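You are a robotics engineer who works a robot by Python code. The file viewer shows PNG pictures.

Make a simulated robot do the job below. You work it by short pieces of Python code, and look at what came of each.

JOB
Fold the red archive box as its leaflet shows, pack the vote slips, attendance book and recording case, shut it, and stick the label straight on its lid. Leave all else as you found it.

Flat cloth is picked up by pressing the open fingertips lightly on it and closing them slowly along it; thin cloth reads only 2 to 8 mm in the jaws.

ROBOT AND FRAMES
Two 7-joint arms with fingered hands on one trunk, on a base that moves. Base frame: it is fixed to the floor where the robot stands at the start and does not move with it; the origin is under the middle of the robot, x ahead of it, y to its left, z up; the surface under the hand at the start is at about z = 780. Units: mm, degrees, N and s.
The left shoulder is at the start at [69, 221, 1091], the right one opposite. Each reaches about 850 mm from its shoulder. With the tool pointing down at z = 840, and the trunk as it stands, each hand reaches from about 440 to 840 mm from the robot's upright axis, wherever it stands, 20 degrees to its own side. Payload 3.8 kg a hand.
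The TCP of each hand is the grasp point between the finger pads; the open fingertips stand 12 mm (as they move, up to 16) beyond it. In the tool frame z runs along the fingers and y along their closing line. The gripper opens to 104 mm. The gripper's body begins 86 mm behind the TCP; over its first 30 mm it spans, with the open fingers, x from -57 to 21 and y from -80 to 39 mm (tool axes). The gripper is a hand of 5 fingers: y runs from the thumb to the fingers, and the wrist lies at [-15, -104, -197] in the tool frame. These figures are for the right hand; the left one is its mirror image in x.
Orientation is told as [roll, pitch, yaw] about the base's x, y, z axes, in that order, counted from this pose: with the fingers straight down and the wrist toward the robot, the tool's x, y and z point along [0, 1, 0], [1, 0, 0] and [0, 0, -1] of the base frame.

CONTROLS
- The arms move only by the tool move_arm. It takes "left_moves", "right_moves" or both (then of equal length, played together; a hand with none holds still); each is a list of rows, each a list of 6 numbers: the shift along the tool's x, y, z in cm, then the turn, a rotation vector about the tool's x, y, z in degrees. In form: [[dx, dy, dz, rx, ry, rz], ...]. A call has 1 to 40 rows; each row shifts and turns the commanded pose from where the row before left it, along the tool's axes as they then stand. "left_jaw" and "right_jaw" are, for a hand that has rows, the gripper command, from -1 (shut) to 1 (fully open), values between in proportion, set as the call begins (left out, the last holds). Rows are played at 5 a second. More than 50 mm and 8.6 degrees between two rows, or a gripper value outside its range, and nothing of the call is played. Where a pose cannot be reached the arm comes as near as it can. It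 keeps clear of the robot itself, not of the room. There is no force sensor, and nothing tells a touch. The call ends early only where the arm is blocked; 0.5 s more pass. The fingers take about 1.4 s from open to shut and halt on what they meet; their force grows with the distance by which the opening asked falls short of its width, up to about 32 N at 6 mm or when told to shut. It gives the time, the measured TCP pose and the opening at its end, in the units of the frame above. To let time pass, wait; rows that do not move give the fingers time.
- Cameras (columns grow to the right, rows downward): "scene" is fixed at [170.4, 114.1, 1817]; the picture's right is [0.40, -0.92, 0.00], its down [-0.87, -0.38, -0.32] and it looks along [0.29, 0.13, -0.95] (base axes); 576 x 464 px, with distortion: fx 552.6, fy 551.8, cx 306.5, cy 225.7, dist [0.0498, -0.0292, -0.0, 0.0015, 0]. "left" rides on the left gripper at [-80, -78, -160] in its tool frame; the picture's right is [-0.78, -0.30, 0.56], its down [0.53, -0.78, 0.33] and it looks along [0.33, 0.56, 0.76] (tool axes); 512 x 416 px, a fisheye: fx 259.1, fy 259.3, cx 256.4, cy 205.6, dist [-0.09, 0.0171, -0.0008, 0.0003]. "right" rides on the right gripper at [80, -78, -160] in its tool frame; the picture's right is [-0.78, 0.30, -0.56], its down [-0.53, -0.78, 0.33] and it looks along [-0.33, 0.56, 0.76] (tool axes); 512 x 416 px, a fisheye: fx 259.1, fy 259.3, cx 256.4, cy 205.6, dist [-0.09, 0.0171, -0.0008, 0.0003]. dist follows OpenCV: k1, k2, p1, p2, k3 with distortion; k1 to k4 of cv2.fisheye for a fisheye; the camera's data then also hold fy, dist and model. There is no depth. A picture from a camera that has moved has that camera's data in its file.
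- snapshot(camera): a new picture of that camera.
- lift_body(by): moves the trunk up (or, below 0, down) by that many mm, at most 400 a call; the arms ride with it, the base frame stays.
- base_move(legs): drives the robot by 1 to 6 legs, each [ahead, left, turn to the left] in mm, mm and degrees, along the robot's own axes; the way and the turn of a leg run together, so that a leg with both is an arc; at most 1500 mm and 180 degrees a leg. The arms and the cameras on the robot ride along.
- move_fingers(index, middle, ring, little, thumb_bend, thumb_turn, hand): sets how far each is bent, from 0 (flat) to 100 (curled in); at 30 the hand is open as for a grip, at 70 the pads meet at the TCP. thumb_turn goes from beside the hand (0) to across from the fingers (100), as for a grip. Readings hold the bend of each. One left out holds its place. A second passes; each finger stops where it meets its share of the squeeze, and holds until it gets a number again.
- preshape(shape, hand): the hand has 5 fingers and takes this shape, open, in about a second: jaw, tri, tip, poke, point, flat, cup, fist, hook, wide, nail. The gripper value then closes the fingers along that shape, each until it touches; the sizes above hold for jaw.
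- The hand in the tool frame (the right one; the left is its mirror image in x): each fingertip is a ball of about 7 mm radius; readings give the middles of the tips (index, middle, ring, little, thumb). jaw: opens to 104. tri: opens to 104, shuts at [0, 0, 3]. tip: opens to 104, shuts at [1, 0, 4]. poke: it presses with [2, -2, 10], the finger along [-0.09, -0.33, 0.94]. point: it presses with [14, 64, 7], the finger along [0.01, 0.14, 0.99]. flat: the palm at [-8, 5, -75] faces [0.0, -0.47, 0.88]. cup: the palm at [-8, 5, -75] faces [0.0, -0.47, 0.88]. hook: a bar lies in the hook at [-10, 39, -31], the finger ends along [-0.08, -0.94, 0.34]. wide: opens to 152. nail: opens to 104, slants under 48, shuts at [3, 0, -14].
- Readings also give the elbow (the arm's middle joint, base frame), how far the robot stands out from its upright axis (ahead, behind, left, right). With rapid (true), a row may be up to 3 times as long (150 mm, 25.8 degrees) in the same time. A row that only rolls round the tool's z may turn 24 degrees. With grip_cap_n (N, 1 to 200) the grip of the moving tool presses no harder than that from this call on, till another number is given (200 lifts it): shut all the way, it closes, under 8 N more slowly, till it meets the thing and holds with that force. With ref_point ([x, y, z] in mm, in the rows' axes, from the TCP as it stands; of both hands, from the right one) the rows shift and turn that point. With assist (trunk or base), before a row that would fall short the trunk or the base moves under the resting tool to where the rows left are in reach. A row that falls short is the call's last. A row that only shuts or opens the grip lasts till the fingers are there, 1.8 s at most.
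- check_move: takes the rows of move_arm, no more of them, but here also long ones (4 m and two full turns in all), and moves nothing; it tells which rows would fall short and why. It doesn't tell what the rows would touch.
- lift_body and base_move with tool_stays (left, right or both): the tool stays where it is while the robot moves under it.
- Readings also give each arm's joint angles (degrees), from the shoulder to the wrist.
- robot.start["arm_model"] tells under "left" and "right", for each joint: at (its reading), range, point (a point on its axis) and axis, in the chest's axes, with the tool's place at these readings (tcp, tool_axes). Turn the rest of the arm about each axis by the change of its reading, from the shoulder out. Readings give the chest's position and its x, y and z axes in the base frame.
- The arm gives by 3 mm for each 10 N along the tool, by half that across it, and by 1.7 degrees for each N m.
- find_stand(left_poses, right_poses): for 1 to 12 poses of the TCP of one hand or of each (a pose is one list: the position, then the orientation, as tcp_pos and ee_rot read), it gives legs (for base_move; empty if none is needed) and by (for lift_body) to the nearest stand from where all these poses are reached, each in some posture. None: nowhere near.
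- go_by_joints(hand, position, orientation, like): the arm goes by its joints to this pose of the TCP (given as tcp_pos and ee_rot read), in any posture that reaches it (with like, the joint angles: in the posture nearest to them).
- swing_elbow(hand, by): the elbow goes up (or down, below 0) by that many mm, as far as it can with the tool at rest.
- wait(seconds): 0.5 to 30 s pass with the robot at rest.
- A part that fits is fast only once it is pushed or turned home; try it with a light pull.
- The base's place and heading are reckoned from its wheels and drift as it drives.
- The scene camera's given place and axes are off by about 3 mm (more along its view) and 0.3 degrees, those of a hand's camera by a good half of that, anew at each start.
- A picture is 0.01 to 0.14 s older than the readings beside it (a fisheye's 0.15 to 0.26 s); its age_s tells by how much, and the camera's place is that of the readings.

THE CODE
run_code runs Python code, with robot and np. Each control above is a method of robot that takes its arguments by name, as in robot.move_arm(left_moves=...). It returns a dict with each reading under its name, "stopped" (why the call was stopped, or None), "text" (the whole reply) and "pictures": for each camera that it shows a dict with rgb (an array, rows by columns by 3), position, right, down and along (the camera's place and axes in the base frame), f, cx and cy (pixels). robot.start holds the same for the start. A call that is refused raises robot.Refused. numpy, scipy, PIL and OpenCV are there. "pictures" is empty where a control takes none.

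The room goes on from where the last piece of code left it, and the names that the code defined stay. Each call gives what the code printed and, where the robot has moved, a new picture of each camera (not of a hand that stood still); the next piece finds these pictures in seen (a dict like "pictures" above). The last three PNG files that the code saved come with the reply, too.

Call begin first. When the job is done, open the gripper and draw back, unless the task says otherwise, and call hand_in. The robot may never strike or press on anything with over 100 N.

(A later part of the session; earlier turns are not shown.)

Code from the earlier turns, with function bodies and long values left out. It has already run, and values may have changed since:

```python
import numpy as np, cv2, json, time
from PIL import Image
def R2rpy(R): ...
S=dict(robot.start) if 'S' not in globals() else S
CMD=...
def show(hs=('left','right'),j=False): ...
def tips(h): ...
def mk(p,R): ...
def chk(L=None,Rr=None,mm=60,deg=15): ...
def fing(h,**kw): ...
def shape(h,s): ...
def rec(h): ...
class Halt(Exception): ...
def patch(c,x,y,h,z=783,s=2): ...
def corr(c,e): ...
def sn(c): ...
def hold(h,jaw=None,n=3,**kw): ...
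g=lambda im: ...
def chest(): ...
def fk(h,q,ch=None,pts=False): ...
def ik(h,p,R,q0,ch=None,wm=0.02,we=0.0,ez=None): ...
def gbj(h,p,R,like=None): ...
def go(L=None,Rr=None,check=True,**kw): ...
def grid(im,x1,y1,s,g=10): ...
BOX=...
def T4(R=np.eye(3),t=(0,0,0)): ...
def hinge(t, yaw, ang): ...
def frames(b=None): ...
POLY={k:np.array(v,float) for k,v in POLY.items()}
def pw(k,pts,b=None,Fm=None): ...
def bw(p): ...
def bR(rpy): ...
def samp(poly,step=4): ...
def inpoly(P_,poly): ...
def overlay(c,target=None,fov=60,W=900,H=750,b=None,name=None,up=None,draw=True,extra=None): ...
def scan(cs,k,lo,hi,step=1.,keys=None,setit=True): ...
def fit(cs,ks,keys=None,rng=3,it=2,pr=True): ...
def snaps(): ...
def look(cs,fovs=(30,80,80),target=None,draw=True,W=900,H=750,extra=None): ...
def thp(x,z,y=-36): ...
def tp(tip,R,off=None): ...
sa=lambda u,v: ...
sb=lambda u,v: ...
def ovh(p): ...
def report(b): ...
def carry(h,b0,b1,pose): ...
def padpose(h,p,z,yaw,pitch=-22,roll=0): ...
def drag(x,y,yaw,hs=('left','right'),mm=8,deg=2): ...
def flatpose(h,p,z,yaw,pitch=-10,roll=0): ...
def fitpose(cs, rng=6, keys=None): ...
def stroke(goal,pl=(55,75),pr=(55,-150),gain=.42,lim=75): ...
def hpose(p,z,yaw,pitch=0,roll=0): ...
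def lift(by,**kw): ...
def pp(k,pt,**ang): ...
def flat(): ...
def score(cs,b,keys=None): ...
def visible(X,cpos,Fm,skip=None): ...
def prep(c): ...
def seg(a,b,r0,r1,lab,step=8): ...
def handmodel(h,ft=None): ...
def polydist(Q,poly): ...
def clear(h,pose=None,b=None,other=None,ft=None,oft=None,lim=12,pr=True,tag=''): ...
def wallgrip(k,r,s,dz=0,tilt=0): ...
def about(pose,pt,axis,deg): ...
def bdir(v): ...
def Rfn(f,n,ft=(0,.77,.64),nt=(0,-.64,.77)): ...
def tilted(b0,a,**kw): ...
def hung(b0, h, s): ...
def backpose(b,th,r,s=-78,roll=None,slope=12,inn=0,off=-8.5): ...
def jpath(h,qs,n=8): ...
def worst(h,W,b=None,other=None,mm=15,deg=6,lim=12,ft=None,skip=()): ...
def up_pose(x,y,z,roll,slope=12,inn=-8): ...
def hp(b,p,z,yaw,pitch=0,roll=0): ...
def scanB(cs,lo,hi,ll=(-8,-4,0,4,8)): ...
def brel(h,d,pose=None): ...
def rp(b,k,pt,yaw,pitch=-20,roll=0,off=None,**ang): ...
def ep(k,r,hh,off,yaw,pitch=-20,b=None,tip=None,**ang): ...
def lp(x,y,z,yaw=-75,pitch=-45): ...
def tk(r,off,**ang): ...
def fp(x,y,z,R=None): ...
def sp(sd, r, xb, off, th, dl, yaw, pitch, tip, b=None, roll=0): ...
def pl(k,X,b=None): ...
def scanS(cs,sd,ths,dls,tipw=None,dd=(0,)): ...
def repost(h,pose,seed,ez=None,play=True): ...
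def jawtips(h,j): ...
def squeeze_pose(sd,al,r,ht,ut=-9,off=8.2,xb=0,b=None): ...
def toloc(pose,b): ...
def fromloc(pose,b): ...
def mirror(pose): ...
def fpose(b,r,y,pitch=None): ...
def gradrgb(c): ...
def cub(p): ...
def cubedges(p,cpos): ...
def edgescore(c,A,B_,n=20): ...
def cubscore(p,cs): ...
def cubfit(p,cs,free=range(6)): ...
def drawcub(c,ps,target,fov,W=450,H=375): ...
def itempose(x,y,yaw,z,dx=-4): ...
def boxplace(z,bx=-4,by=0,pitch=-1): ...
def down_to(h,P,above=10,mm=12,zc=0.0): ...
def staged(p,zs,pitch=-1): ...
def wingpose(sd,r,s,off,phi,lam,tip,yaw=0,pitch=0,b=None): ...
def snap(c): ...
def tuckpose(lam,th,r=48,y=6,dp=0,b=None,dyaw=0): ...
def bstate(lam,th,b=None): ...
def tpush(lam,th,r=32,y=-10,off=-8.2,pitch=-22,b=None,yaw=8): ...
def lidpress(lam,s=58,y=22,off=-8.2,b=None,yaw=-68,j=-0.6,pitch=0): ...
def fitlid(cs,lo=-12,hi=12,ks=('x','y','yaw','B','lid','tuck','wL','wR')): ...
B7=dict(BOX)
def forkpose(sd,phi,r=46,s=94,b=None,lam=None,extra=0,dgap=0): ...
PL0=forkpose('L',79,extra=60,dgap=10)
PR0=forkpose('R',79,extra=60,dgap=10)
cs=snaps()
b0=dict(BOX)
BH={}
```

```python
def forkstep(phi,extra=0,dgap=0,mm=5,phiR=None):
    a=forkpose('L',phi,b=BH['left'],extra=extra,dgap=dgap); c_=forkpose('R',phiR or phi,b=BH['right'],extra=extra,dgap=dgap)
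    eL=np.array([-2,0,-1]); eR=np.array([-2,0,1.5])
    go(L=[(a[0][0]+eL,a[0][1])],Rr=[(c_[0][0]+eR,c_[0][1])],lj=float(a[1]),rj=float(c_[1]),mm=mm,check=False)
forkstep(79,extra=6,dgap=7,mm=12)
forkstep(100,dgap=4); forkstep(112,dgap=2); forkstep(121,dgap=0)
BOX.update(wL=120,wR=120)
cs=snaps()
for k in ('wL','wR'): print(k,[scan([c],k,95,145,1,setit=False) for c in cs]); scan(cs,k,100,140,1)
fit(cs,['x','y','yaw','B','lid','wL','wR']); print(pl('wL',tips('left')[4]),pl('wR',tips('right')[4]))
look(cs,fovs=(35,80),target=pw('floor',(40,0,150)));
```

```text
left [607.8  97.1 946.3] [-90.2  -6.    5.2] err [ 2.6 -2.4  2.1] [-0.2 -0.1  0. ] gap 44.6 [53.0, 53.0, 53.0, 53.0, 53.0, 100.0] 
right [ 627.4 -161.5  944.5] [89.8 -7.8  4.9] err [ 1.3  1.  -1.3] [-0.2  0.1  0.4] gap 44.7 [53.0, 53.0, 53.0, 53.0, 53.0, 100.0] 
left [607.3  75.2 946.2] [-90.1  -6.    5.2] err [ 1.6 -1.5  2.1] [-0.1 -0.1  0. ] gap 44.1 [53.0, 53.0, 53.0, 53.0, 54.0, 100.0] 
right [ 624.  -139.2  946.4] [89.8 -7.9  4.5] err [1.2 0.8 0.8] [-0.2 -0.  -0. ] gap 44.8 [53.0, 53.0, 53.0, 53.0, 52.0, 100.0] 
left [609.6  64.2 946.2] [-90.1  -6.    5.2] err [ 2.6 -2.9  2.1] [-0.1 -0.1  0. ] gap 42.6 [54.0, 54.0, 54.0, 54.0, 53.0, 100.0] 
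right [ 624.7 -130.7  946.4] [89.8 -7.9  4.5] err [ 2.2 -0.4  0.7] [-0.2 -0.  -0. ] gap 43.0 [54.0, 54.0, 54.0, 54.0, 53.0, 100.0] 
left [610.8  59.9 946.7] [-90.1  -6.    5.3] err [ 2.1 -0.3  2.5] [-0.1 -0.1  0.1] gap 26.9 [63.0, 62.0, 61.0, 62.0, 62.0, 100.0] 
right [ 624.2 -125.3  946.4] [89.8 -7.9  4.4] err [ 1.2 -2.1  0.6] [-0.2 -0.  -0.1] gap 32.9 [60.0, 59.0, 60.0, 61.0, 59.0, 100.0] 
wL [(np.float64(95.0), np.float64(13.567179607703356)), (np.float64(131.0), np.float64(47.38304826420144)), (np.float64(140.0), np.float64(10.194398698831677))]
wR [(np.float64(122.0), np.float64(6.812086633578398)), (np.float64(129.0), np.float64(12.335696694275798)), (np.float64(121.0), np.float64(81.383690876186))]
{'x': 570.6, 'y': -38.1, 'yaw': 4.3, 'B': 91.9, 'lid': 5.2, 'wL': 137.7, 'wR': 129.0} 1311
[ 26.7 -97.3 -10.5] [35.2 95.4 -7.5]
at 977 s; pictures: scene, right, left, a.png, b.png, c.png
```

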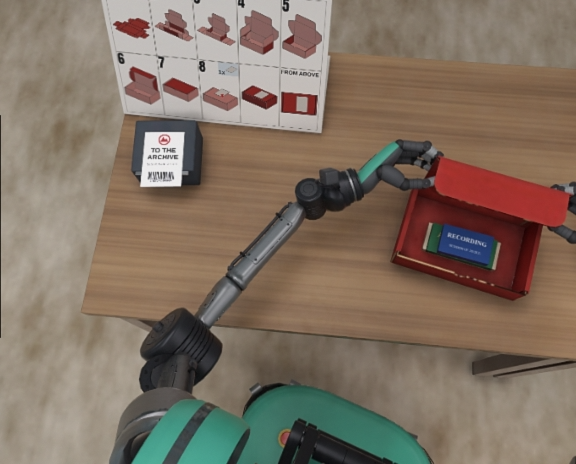

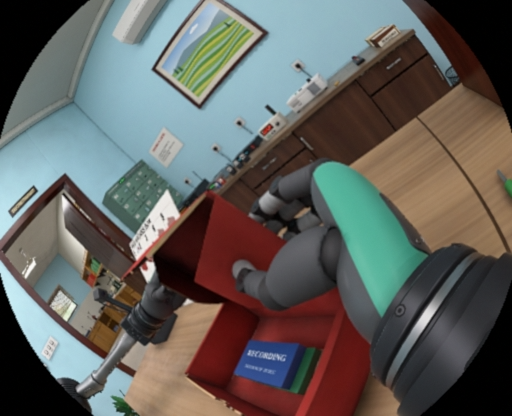

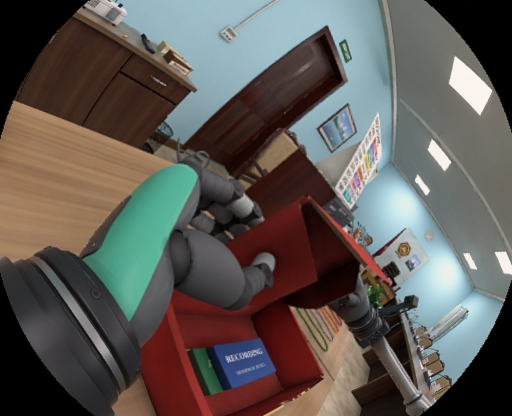

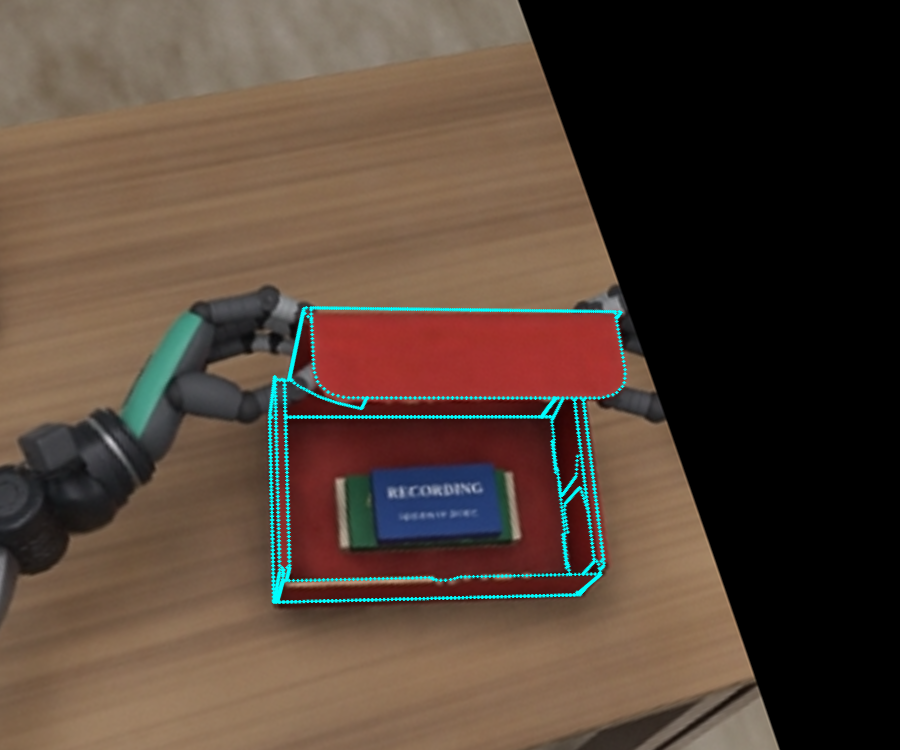

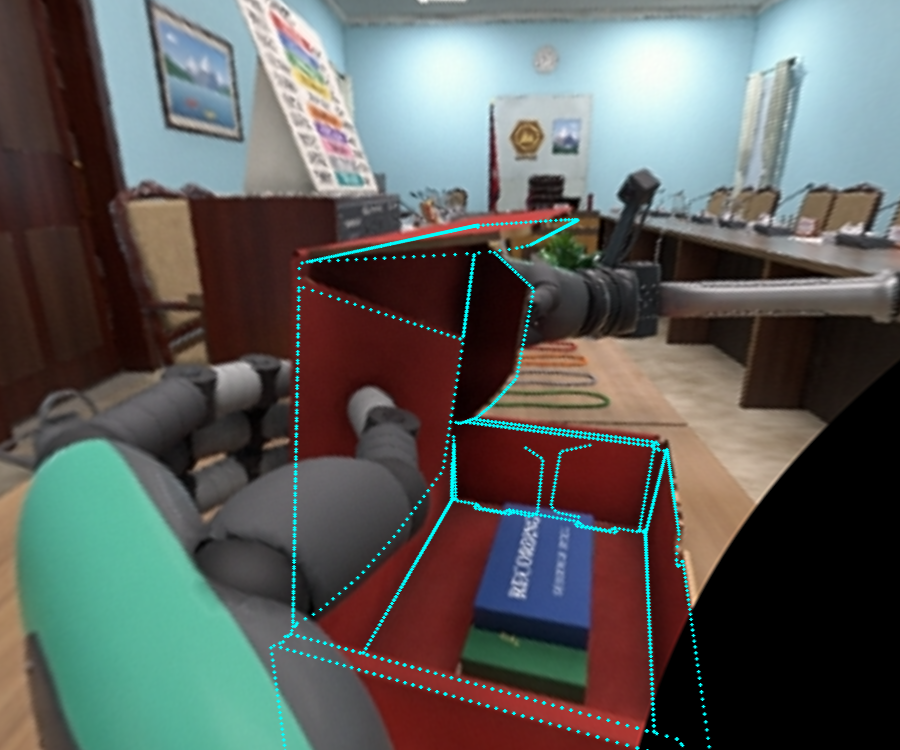

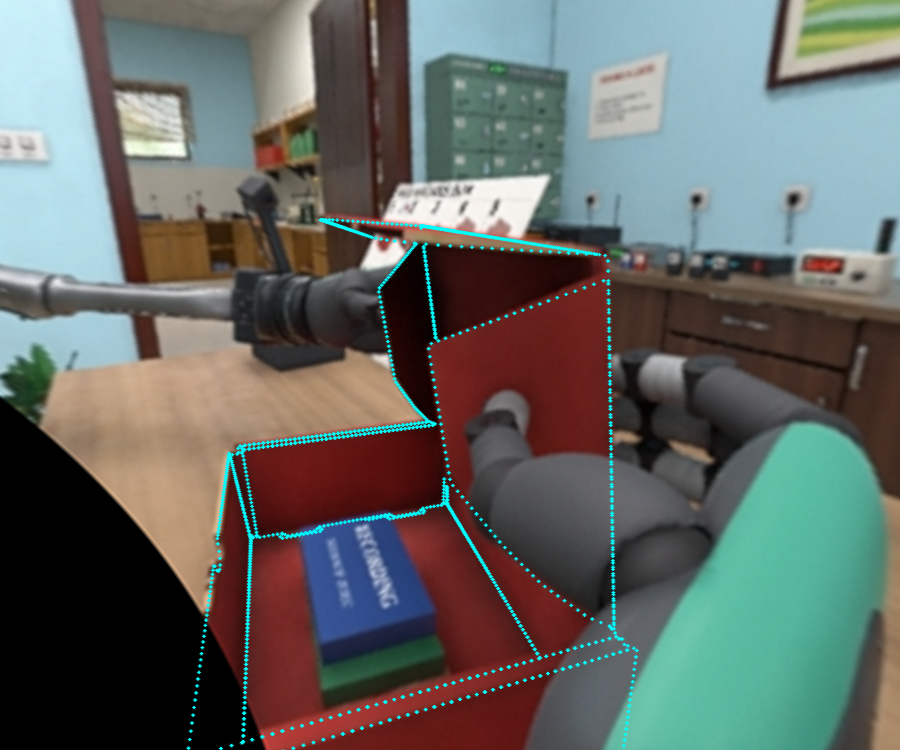

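```python
def both_out(d,j=None,mm=6):
    go(L=[(CMD['left'][0]-CMD['left'][1][:,2]*d,CMD['left'][1])],Rr=[(CMD['right'][0]-CMD['right'][1][:,2]*d,CMD['right'][1])],lj=j,rj=j,mm=mm,check=False)
both_out(8,-0.15,3); both_out(50,-0.05)
BOX.update(wL=95,wR=90,B=89,lid=7.5)
cs=snaps(); fit(cs,['x','y','yaw','B','lid'])
for k in ('wL','wR'): print(k,[scan([c],k,75,115,1,setit=False) for c in cs]); scan(cs,k,75,115,1)
fit(cs,['x','y','yaw','B','lid','wL','wR','tuck'])
look(cs,fovs=(35,80),target=pw('floor',(40,0,150)));
```

```text
left [609.7  66.1 946.1] [-90.2  -6.    5.1] err [ 1.7 -2.1  1.9] [-0.2 -0.1 -0.1] gap 41.1 [53.0, 54.0, 53.0, 53.0, 55.0, 100.0] 
right [ 625.8 -132.9  947.8] [89.8 -7.9  4.5] err [ 2.2 -1.7  2. ] [-0.2 -0.  -0. ] gap 41.7 [56.0, 55.0, 56.0, 57.0, 53.0, 100.0] 
left [604.4 116.3 945.8] [-90.1  -6.    5.2] err [ 0.9 -1.7  1.6] [-0.1 -0.1  0. ] gap 49.6 [51.0, 51.0, 51.0, 51.0, 51.0, 100.0] 
right [ 628.9 -181.5  946.4] [89.9 -7.9  4.4] err [ 1.4 -0.5  0.6] [-0.1 -0.  -0.1] gap 49.9 [52.0, 51.0, 51.0, 51.0, 50.0, 100.0] 
{'x': 567.7, 'y': -39.7, 'yaw': 5.3, 'B': 89.0, 'lid': 7.6} 1454
wL [(np.float64(90.0), np.float64(23.699645310088336)), (np.float64(102.0), np.float64(45.76258183359347)), (np.float64(93.0), np.float64(41.07648614726012))]
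wR [(np.float64(87.0), np.float64(12.750703263212241)), (np.float64(81.0), np.float64(32.01806470049755)), (np.float64(95.0), np.float64(61.00046137306365))]
{'x': 567.7, 'y': -39.7, 'yaw': 5.3, 'B': 89.0, 'lid': 7.8, 'wL': 98.0, 'wR': 90.0, 'tuck': 75.1} 1468
at 980 s; pictures: scene, right, left, a.png, b.png, c.png
```

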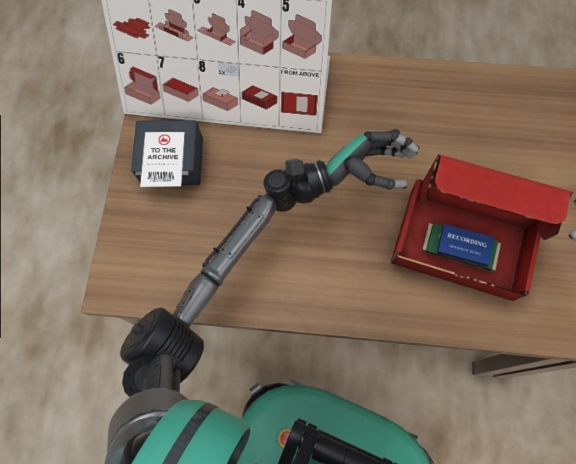

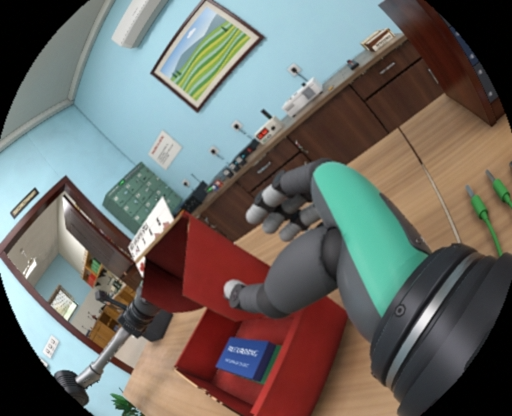

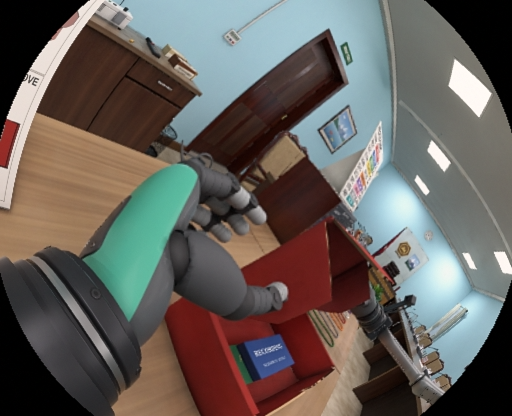

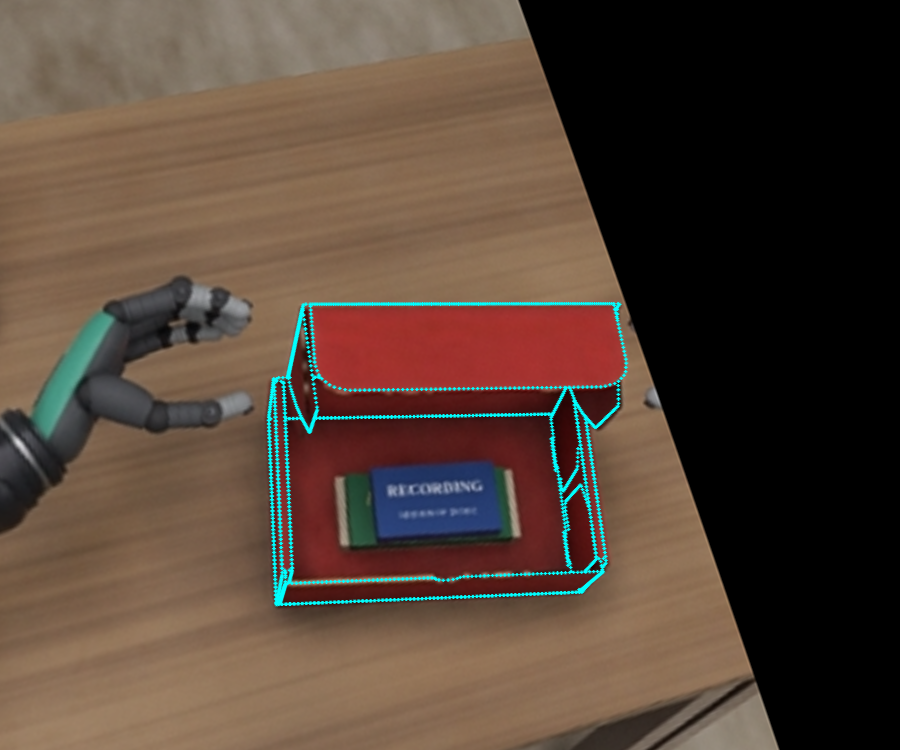

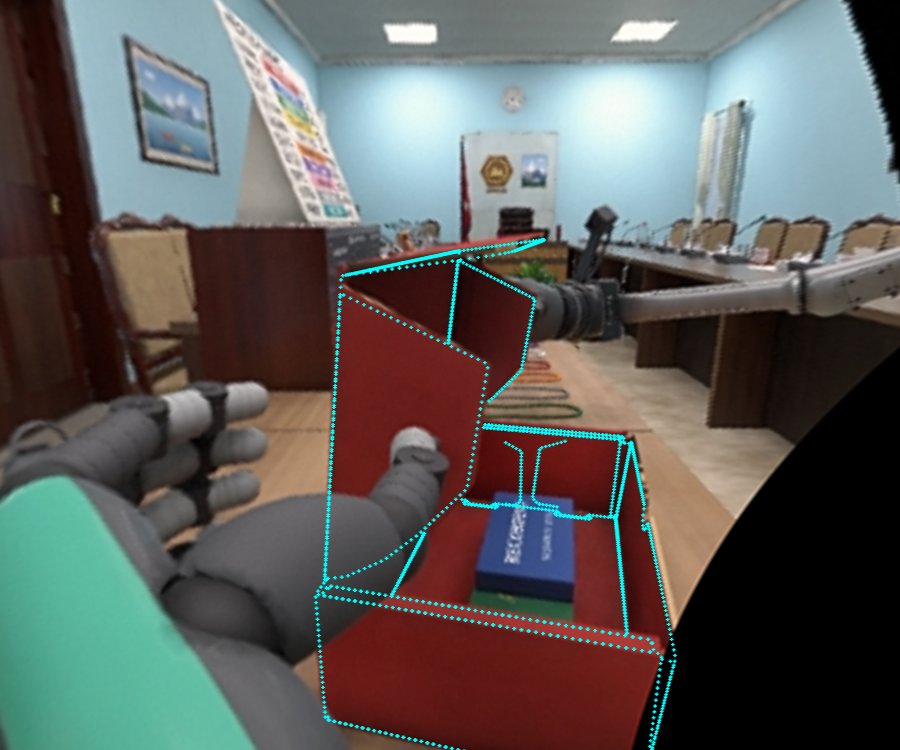

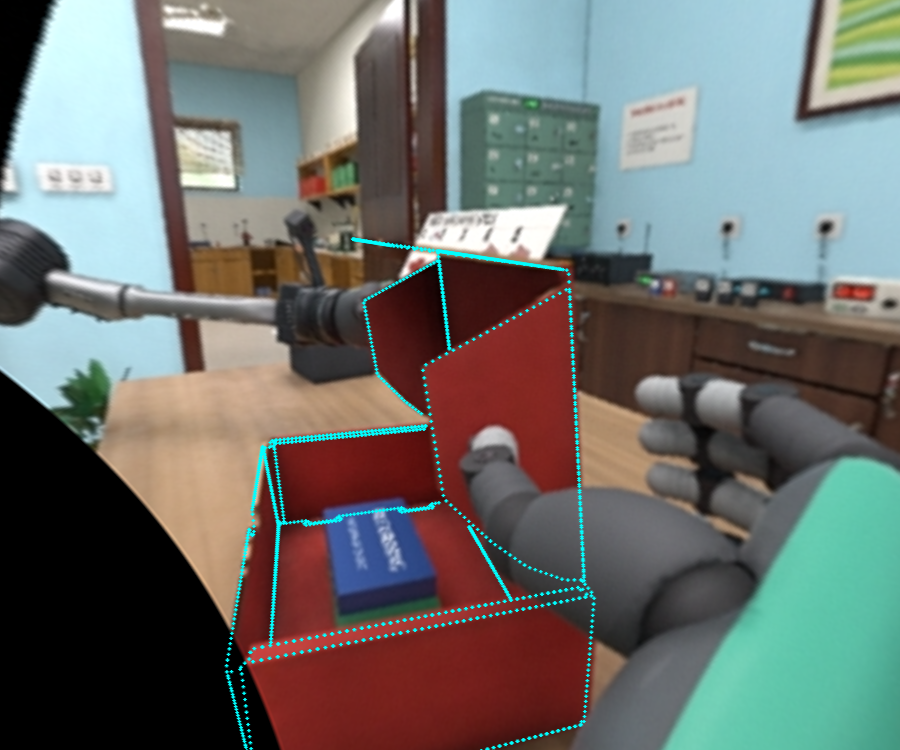

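```python
ims=[]
for k,g in (('wL',1),('wR',-1)):
    row=[]
    for ang in (None,86,92,98):
        b={**BOX,k:ang or 90}
        v=overlay(cs[0],pw('lid',(70,g*105,30)),fov=9,W=300,H=400,b=b,draw=ang is not None,name='t.png')
        row.append(np.array(Image.open('t.png'))[:,:,:3])
    ims.append(np.hstack(row))
im=np.vstack(ims).astype(np.float32); im=np.clip(255*(im/255)**0.7,0,255).astype(np.uint8)
Image.fromarray(im).save('a.png')
import os; os.remove('t.png')
```

```text
at 980 s; pictures: a.png
```

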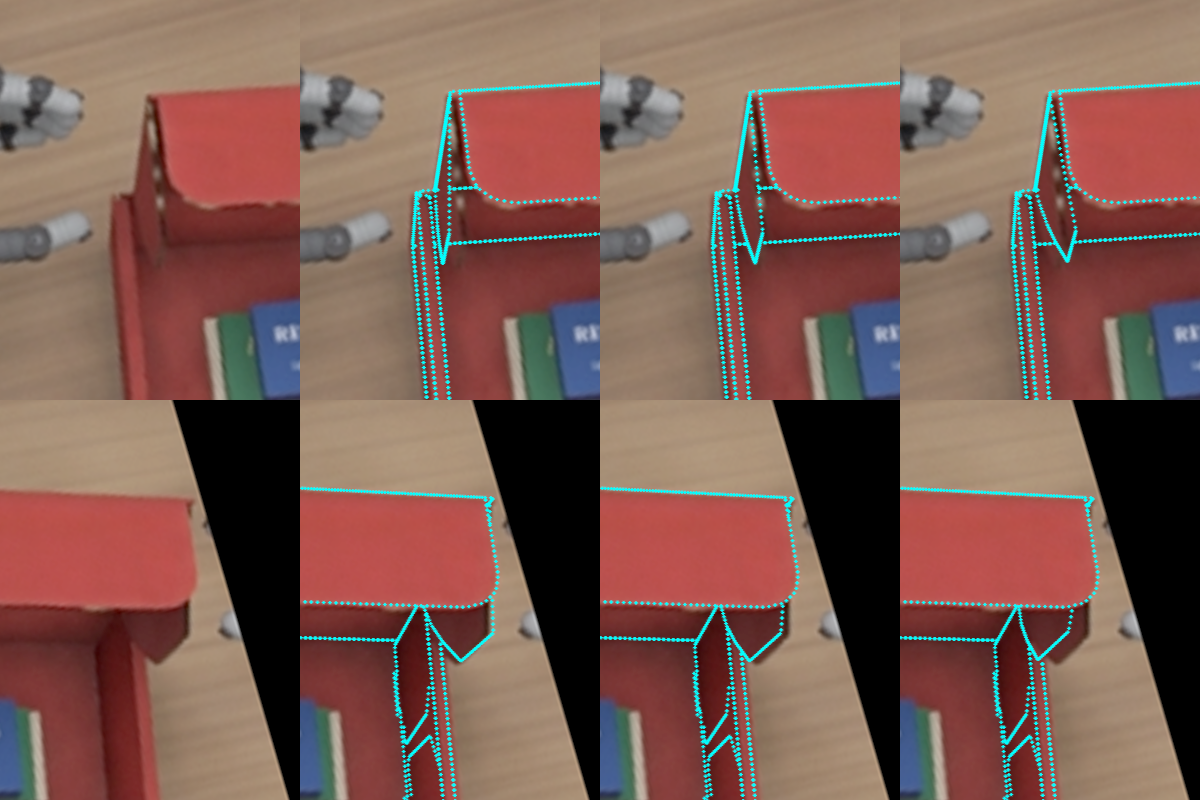

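```python
for h in ('left','right'): BH[h]['y']-=5
def fk2(pl_,pr_,jl,jr,exl=0,exr=0,mm=5):
    a=forkpose('L',pl_,b=BH['left'],extra=exl,dgap=4); c_=forkpose('R',pr_,b=BH['right'],extra=exr,dgap=2)
    go(L=[(a[0][0]+[-2,0,-1],a[0][1])],Rr=[(c_[0][0]+[-2,0,1.5],c_[0][1])],lj=jl,rj=jr,mm=mm,check=False)
fk2(93,89,-0.12,-0.14,6,6,12); fk2(112,112,-0.12,-0.17); fk2(114,124,-0.12,-0.21)
c=snap('right'); print(scan([c],'wR',105,150,1,setit=False), pl('lid',tips('right')))
```

```text
left [605.5  81.6 946.2] [-90.2  -6.    5.1] err [ 0.7 -1.8  2.1] [-0.2 -0.1 -0.1] gap 45.8 [52.0, 53.0, 52.0, 52.0, 52.0, 100.0] 
right [ 626.2 -160.3  945.9] [89.9 -7.9  4.5] err [ 1.8 -0.5  0.3] [-0.1 -0.  -0. ] gap 44.0 [54.0, 52.0, 53.0, 53.0, 53.0, 100.0] 
left [609.2  61.6 945.1] [-90.1  -6.1   5.1] err [ 2.2 -0.5  1. ] [-0.1 -0.2 -0.1] gap 45.3 [52.0, 53.0, 52.0, 52.0, 54.0, 100.0] 
right [ 624.9 -135.7  945.2] [89.9 -7.9  4.5] err [ 2.4 -0.4 -0.5] [-0.1 -0.  -0. ] gap 43.9 [53.0, 54.0, 53.0, 53.0, 53.0, 100.0] 
left [608.9  60.  946.4] [-90.1  -6.1   5.1] err [ 1.5 -0.5  2.2] [-0.1 -0.2 -0.1] gap 46.7 [52.0, 53.0, 52.0, 52.0, 51.0, 100.0] 
right [ 624.9 -127.3  945.4] [89.9 -7.9  4.5] err [ 1.6 -1.4 -0.5] [-0.1 -0.  -0. ] gap 41.7 [54.0, 54.0, 54.0, 54.0, 54.0, 100.0] 
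(np.float64(119.0), np.float64(63.03650040315214)) [[ 100.6  -88.4  -11.8]
 [  83.7  -89.   -11.9]
 [  67.3  -93.4  -11.7]
 [  52.1 -104.7  -13.8]
 [  93.9  -89.3   45.6]]
at 983 s; pictures: scene, right, left
```

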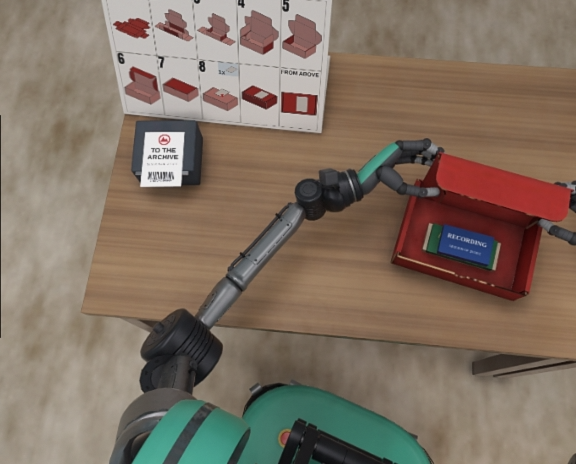

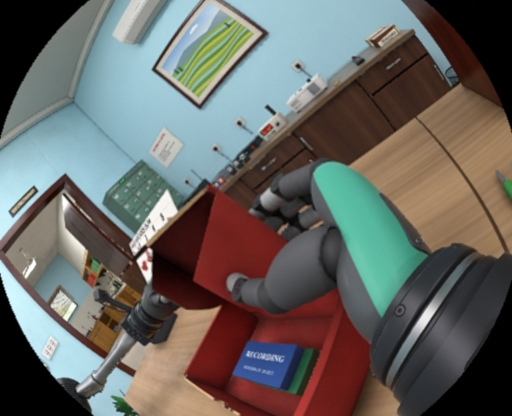

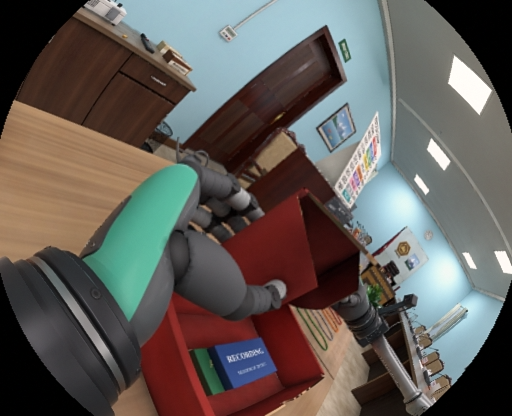

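```python
go(L=[(CMD['left'][0]+CMD['left'][1][:,2]*3,CMD['left'][1])],Rr=[(CMD['right'][0]+CMD['right'][1][:,2]*14,CMD['right'][1])],mm=4,check=False)
cs=snaps(); b0=dict(BOX); fit(cs,['x','y','yaw','lid'],keys=['floor','F','SL','SR','lid','tuck']); print(scan(cs[2:],'wR',110,150,1,setit=False), pl('lid',tips('right')))
t=pl('lid',tips('right')); n=t[4,2]-t[1,2]-8.2; u=107+t[4,1]; print('phi from thumb',90+np.degrees(np.arctan2(u,n)+np.arcsin(8.2/np.hypot(u,n))))
```

```text
left [609.5  56.  944.8] [-90.1  -6.1   5.1] err [ 1.9 -1.5  0.6] [-0.1 -0.2 -0.1] gap 46.3 [52.0, 53.0, 52.0, 52.0, 51.0, 100.0] 
right [ 623.7 -113.8  945.4] [89.9 -7.9  4.6] err [ 1.5 -1.8 -0.5] [-0.1 -0.   0.1] gap 40.2 [54.0, 54.0, 54.0, 54.0, 56.0, 100.0] 
{'x': 569.5, 'y': -39.2, 'yaw': 5.3, 'lid': 7.4} 671
(np.float64(114.0), np.float64(41.01133725196205)) [[100.9 -75.3  -9.3]
 [ 84.  -75.8  -9.5]
 [ 67.6 -80.2  -9.5]
 [ 52.4 -91.6 -11.6]
 [ 94.  -75.1  48.6]]
phi from thumb 130.53049474402107
at 985 s; pictures: scene, right, left
```

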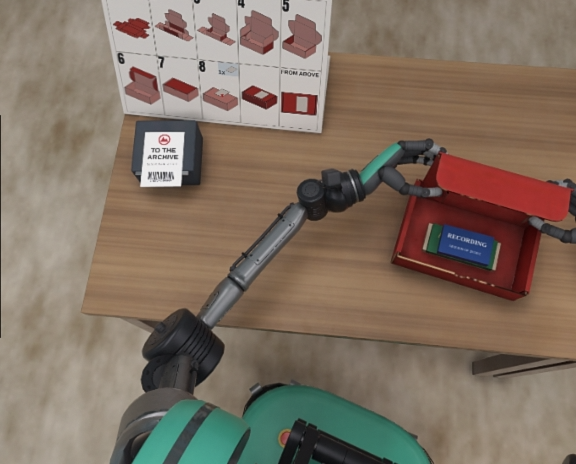

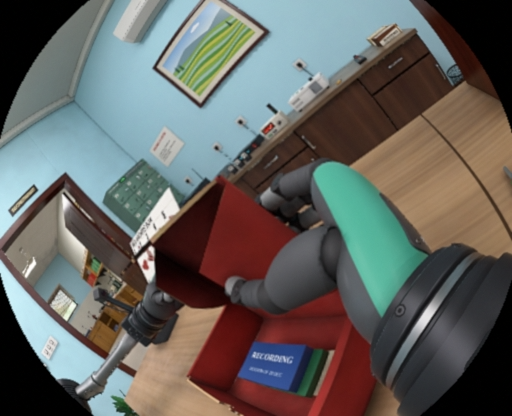

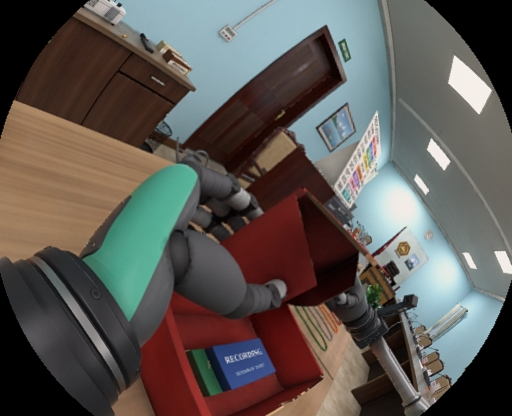

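```python
fing('right',thumb_bend=61)
t=pl('lid',tips('right')); n=t[4,2]-t[1,2]-8.2; u=107+t[4,1]; print(t[4],S['right_bend'],'phi from thumb',90+np.degrees(np.arctan2(u,n)+np.arcsin(8.2/np.hypot(u,n))))
both_out(10,-0.12,3); both_out(60,-0.05)
BOX.update(wL=93,wR=93,B=89,lid=7.5)
cs=snaps(); fit(cs,['x','y','yaw','B','lid'])
def wingzoom(c,angs=(86,92,98)):
    ims=[]
    for k,g in (('wL',1),('wR',-1)):
        row=[]
        for ang in (None,)+tuple(angs):
            b={**BOX,k:ang or 90}
            v=overlay(c,pw('lid',(70,g*105,30)),fov=9,W=300,H=400,b=b,draw=ang is not None,name='t.png'); row.append(np.array(Image.open('t.png'))[:,:,:3])
        ims.append(np.hstack(row))
    im=np.vstack(ims).astype(np.float32); Image.fromarray(np.clip(255*(im/255)**0.7,0,255).astype(np.uint8)).save('a.png'); os.remove('t.png')
wingzoom(cs[0])
```

```text
[ 95.4 -73.3  39.6] [54.0, 54.0, 54.0, 54.0, 61.0, 100.0] phi from thumb 138.20805200482602
left [608.9  66.6 945.9] [-90.2  -6.    5.2] err [ 2.2 -0.9  1.7] [-0.2 -0.1  0. ] gap 47.0 [52.0, 53.0, 52.0, 52.0, 50.0, 100.0] 
right [ 624.3 -121.9  946. ] [90.  -7.9  4.5] err [1.4 0.  0.1] [ 0. -0.  0.] gap 49.5 [51.0, 52.0, 52.0, 52.0, 50.0, 100.0] 
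left [604.2 125.8 947. ] [-90.2  -6.    5.2] err [ 2.9 -1.5  2.8] [-0.2 -0.1  0. ] gap 49.3 [51.0, 51.0, 51.0, 51.0, 52.0, 100.0] 
right [ 628.8 -182.1  947. ] [89.8 -7.8  4.4] err [ 1.1 -0.3  1.1] [-0.2  0.1 -0.1] gap 49.1 [51.0, 51.0, 51.0, 51.0, 53.0, 100.0] 
{'x': 566.3, 'y': -39.8, 'yaw': 5.2, 'B': 89.7, 'lid': 4.0} 1525
at 990 s; pictures: scene, right, left, a.png
```

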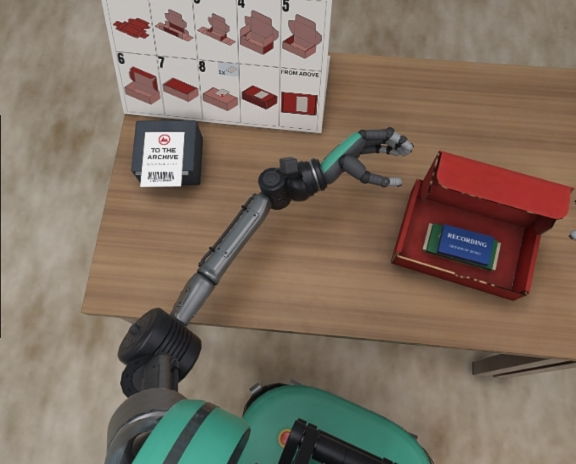

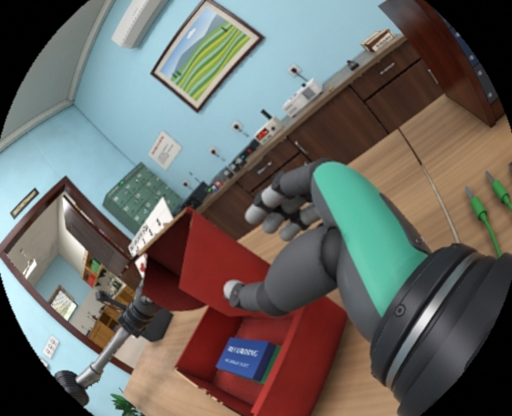

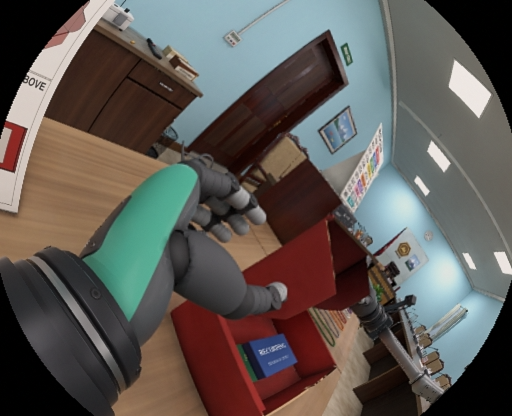

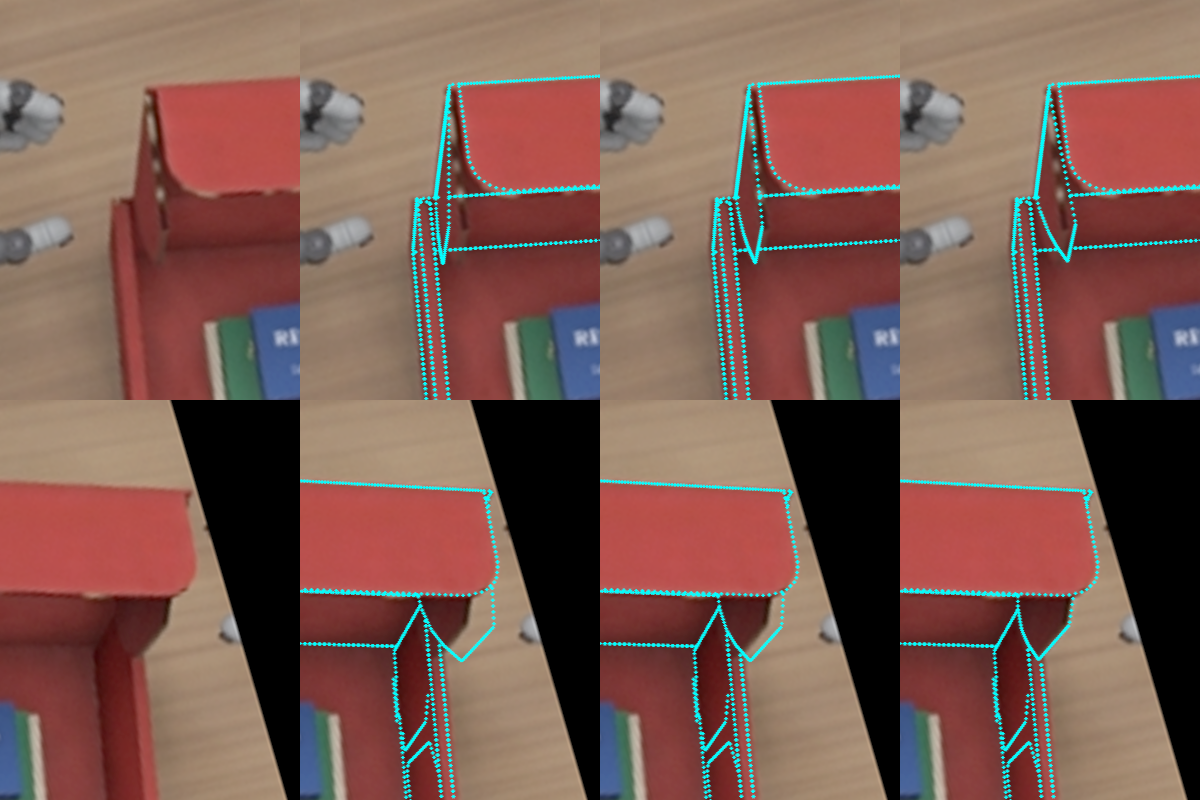

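```python
BOX.update(wL=94,wR=99)
Lw=mk((510,230,950),[0,-15,-60]); worst('left',[mk((560,170,950),[-60,-10,-10]),Lw],lim=40)
go(L=[mk((560,170,950),[-60,-10,-10]),Lw],lj=-0.6,mm=25)
go(Rr=[mk((560,-240,980),[60,-10,10]),mk((500,-200,1060),[15,-20,15])],mm=25); shape('right','point'); show(j=True)
go(Rr=[mk((510,-75,1065),[0,-22,13])],mm=25)
cs=snaps(); fitlid(cs,-5,5); B7=dict(BOX)
look(cs,fovs=(30,80),target=pw('floor',(20,0,120)));
```

```text
left 18 steps; nearest: {}
left [511.2 228.3 952. ] [  0.1 -14.8 -60.1] err [ 1.2 -1.7  2. ] [ 0.2  0.  -0.1] gap 20.6 [62.0, 62.0, 62.0, 62.0, 62.0, 100.0] 
right [ 501.3 -201.6 1059.3] [ 14.7 -20.1  14.8] err [ 1.3 -1.6 -0.7] [-0.2 -0.2 -0.3] gap 49.1 [51.0, 51.0, 51.0, 51.0, 53.0, 100.0] 
left [513.  229.7 951.7] [  0.  -14.9 -60. ] err [ 3.  -0.3  1.7] [ 0.1  0.1 -0. ] gap 20.6 [62.0, 62.0, 62.0, 62.0, 62.0, 100.0] [39.6, 62.9, -34.9, 99.2, 103.1, -55.6, -45.6]
right [ 501.2 -201.4 1059.5] [ 14.7 -20.5  14.9] err [ 1.2 -1.4 -0.5] [-0.1 -0.6 -0.2] gap 0.1 [27.0, 99.0, 96.0, 96.0, 100.0, 61.0] [22.2, 60.3, -7.8, 126.3, 61.8, -57.2, 27.3]
right [ 510.9  -76.2 1066.3] [ -0.3 -22.   13.1] err [ 0.9 -1.2  1.3] [-0.3 -0.1 -0. ] gap 0.1 [28.0, 100.0, 100.0, 100.0, 99.0, 88.0] 
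{'x': 565.3, 'y': -36.4, 'yaw': 5.5, 'B': 89.8, 'lid': 3.5, 'tuck': 76.6, 'wL': 93.4, 'wR': 100.3} 1614
at 999 s; pictures: scene, right, left, a.png, b.png, c.png
```

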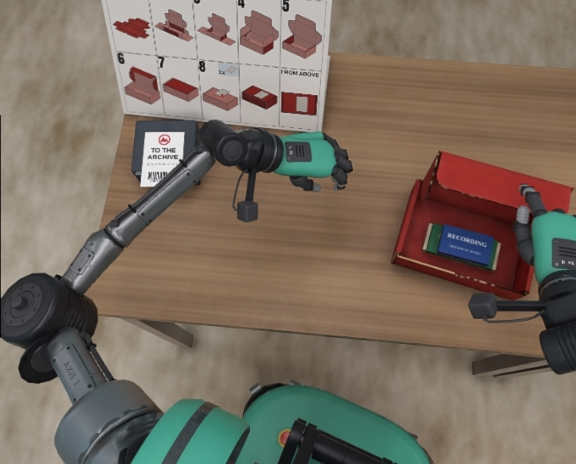

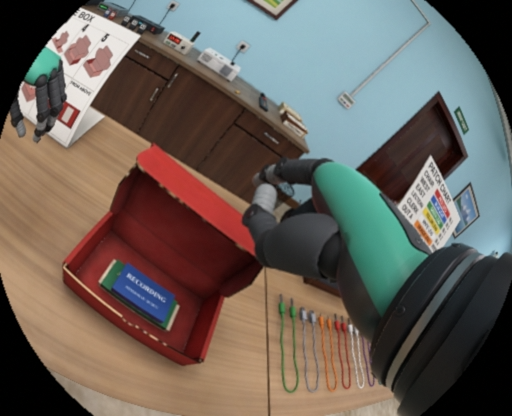

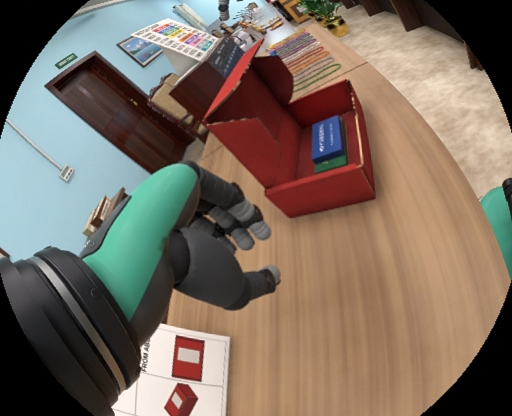

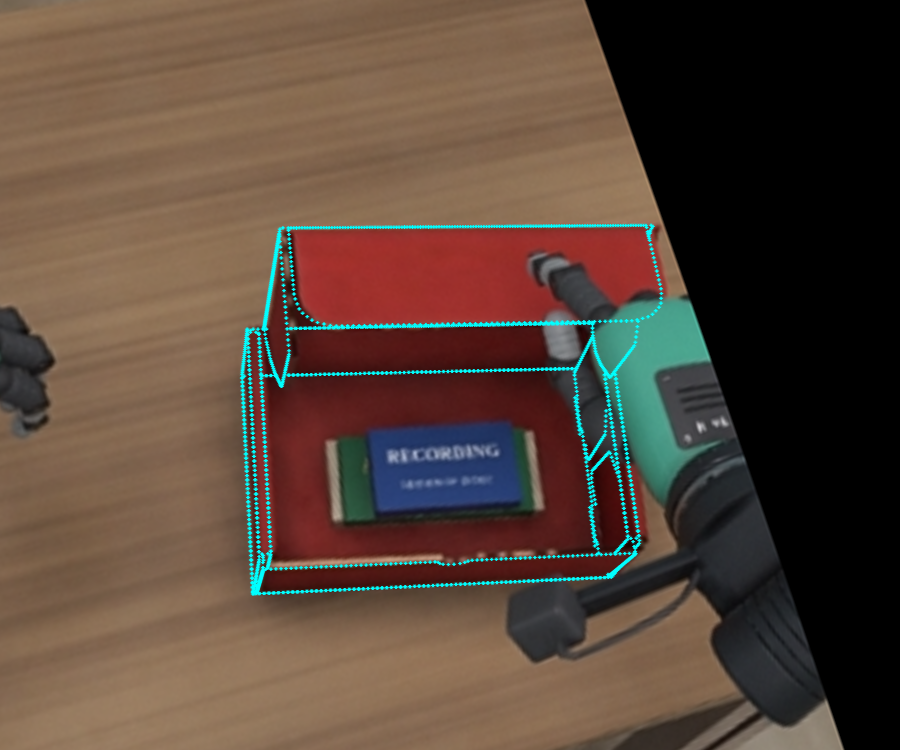

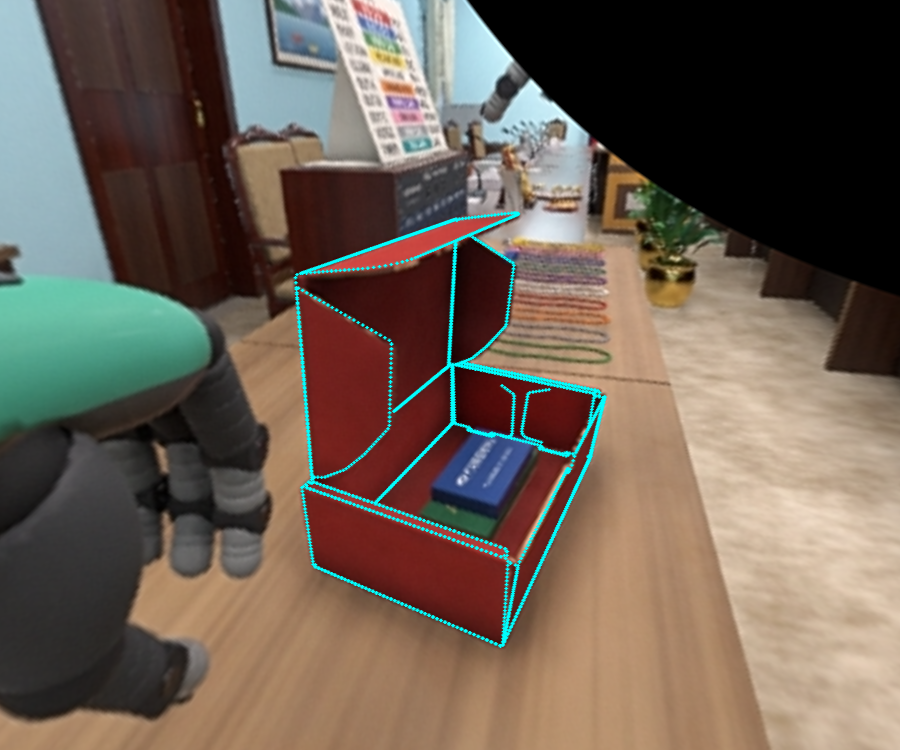

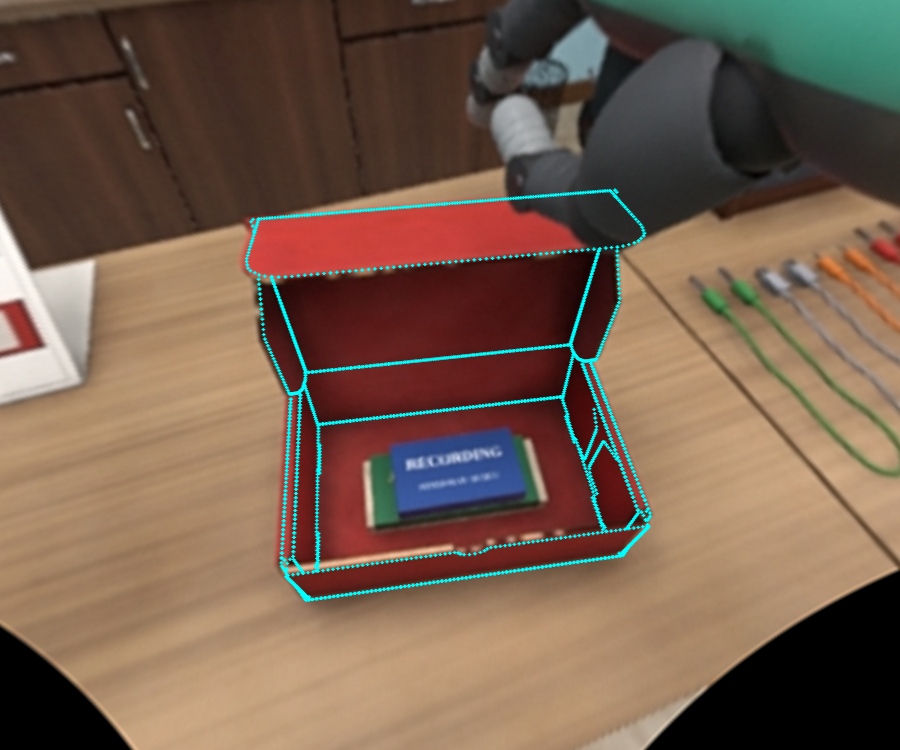

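```python
import inspect
cs=snaps()
look(cs)
show()
print(POLY.keys())
for k in ['lid','tuck','wL','wR','F']:
    if k in POLY: print(k, np.array(POLY[k]).round(1).tolist())
```

```text
left [512.5 228.1 952.2] [  0.  -14.9 -60. ] err [ 2.5 -1.9  2.2] [ 0.1  0.1 -0. ] gap 20.6 [62.0, 62.0, 62.0, 62.0, 62.0, 100.0] 
right [ 510.9  -76.2 1066.3] [ -0.3 -22.   13.1] err [ 0.9 -1.2  1.3] [-0.3 -0.1 -0. ] gap 0.1 [28.0, 100.0, 100.0, 100.0, 99.0, 88.0] 
dict_keys(['floor', 'F', 'B', 'eFL', 'eFR', 'eBL', 'eBR', 'SL', 'SR', 'rL', 'rR', 'iL', 'iR', 'lid', 'wL', 'wR', 'tuck'])
lid [[0.0, -107.0], [148.0, -107.0], [148.0, 107.0], [0.0, 107.0]]
tuck [[0.0, -102.5], [47.0, -102.5], [57.0, -100.0], [64.0, -93.0], [67.0, -83.0], [67.0, 83.0], [64.0, 93.0], [57.0, 100.0], [47.0, 102.5], [0.0, 102.5]]
wL [[0.0, -2.0], [10.4, -5.0], [29.1, -18.0], [44.7, -35.0], [64.4, -62.0], [66.0, -120.0], [0.0, -141.0]]
wR [[0.0, 2.0], [10.4, 5.0], [29.1, 18.0], [44.7, 35.0], [64.4, 62.0], [66.0, 120.0], [0.0, 141.0]]
F [[0.0, -115.3], [71.5, -115.3], [71.5, -10.0], [64.5, -7.0], [61.5, 0.0], [64.5, 7.0], [71.5, 10.0], [71.5, 115.3], [0.0, 115.3]]
at 999 s; pictures: a.png, b.png, c.png
```

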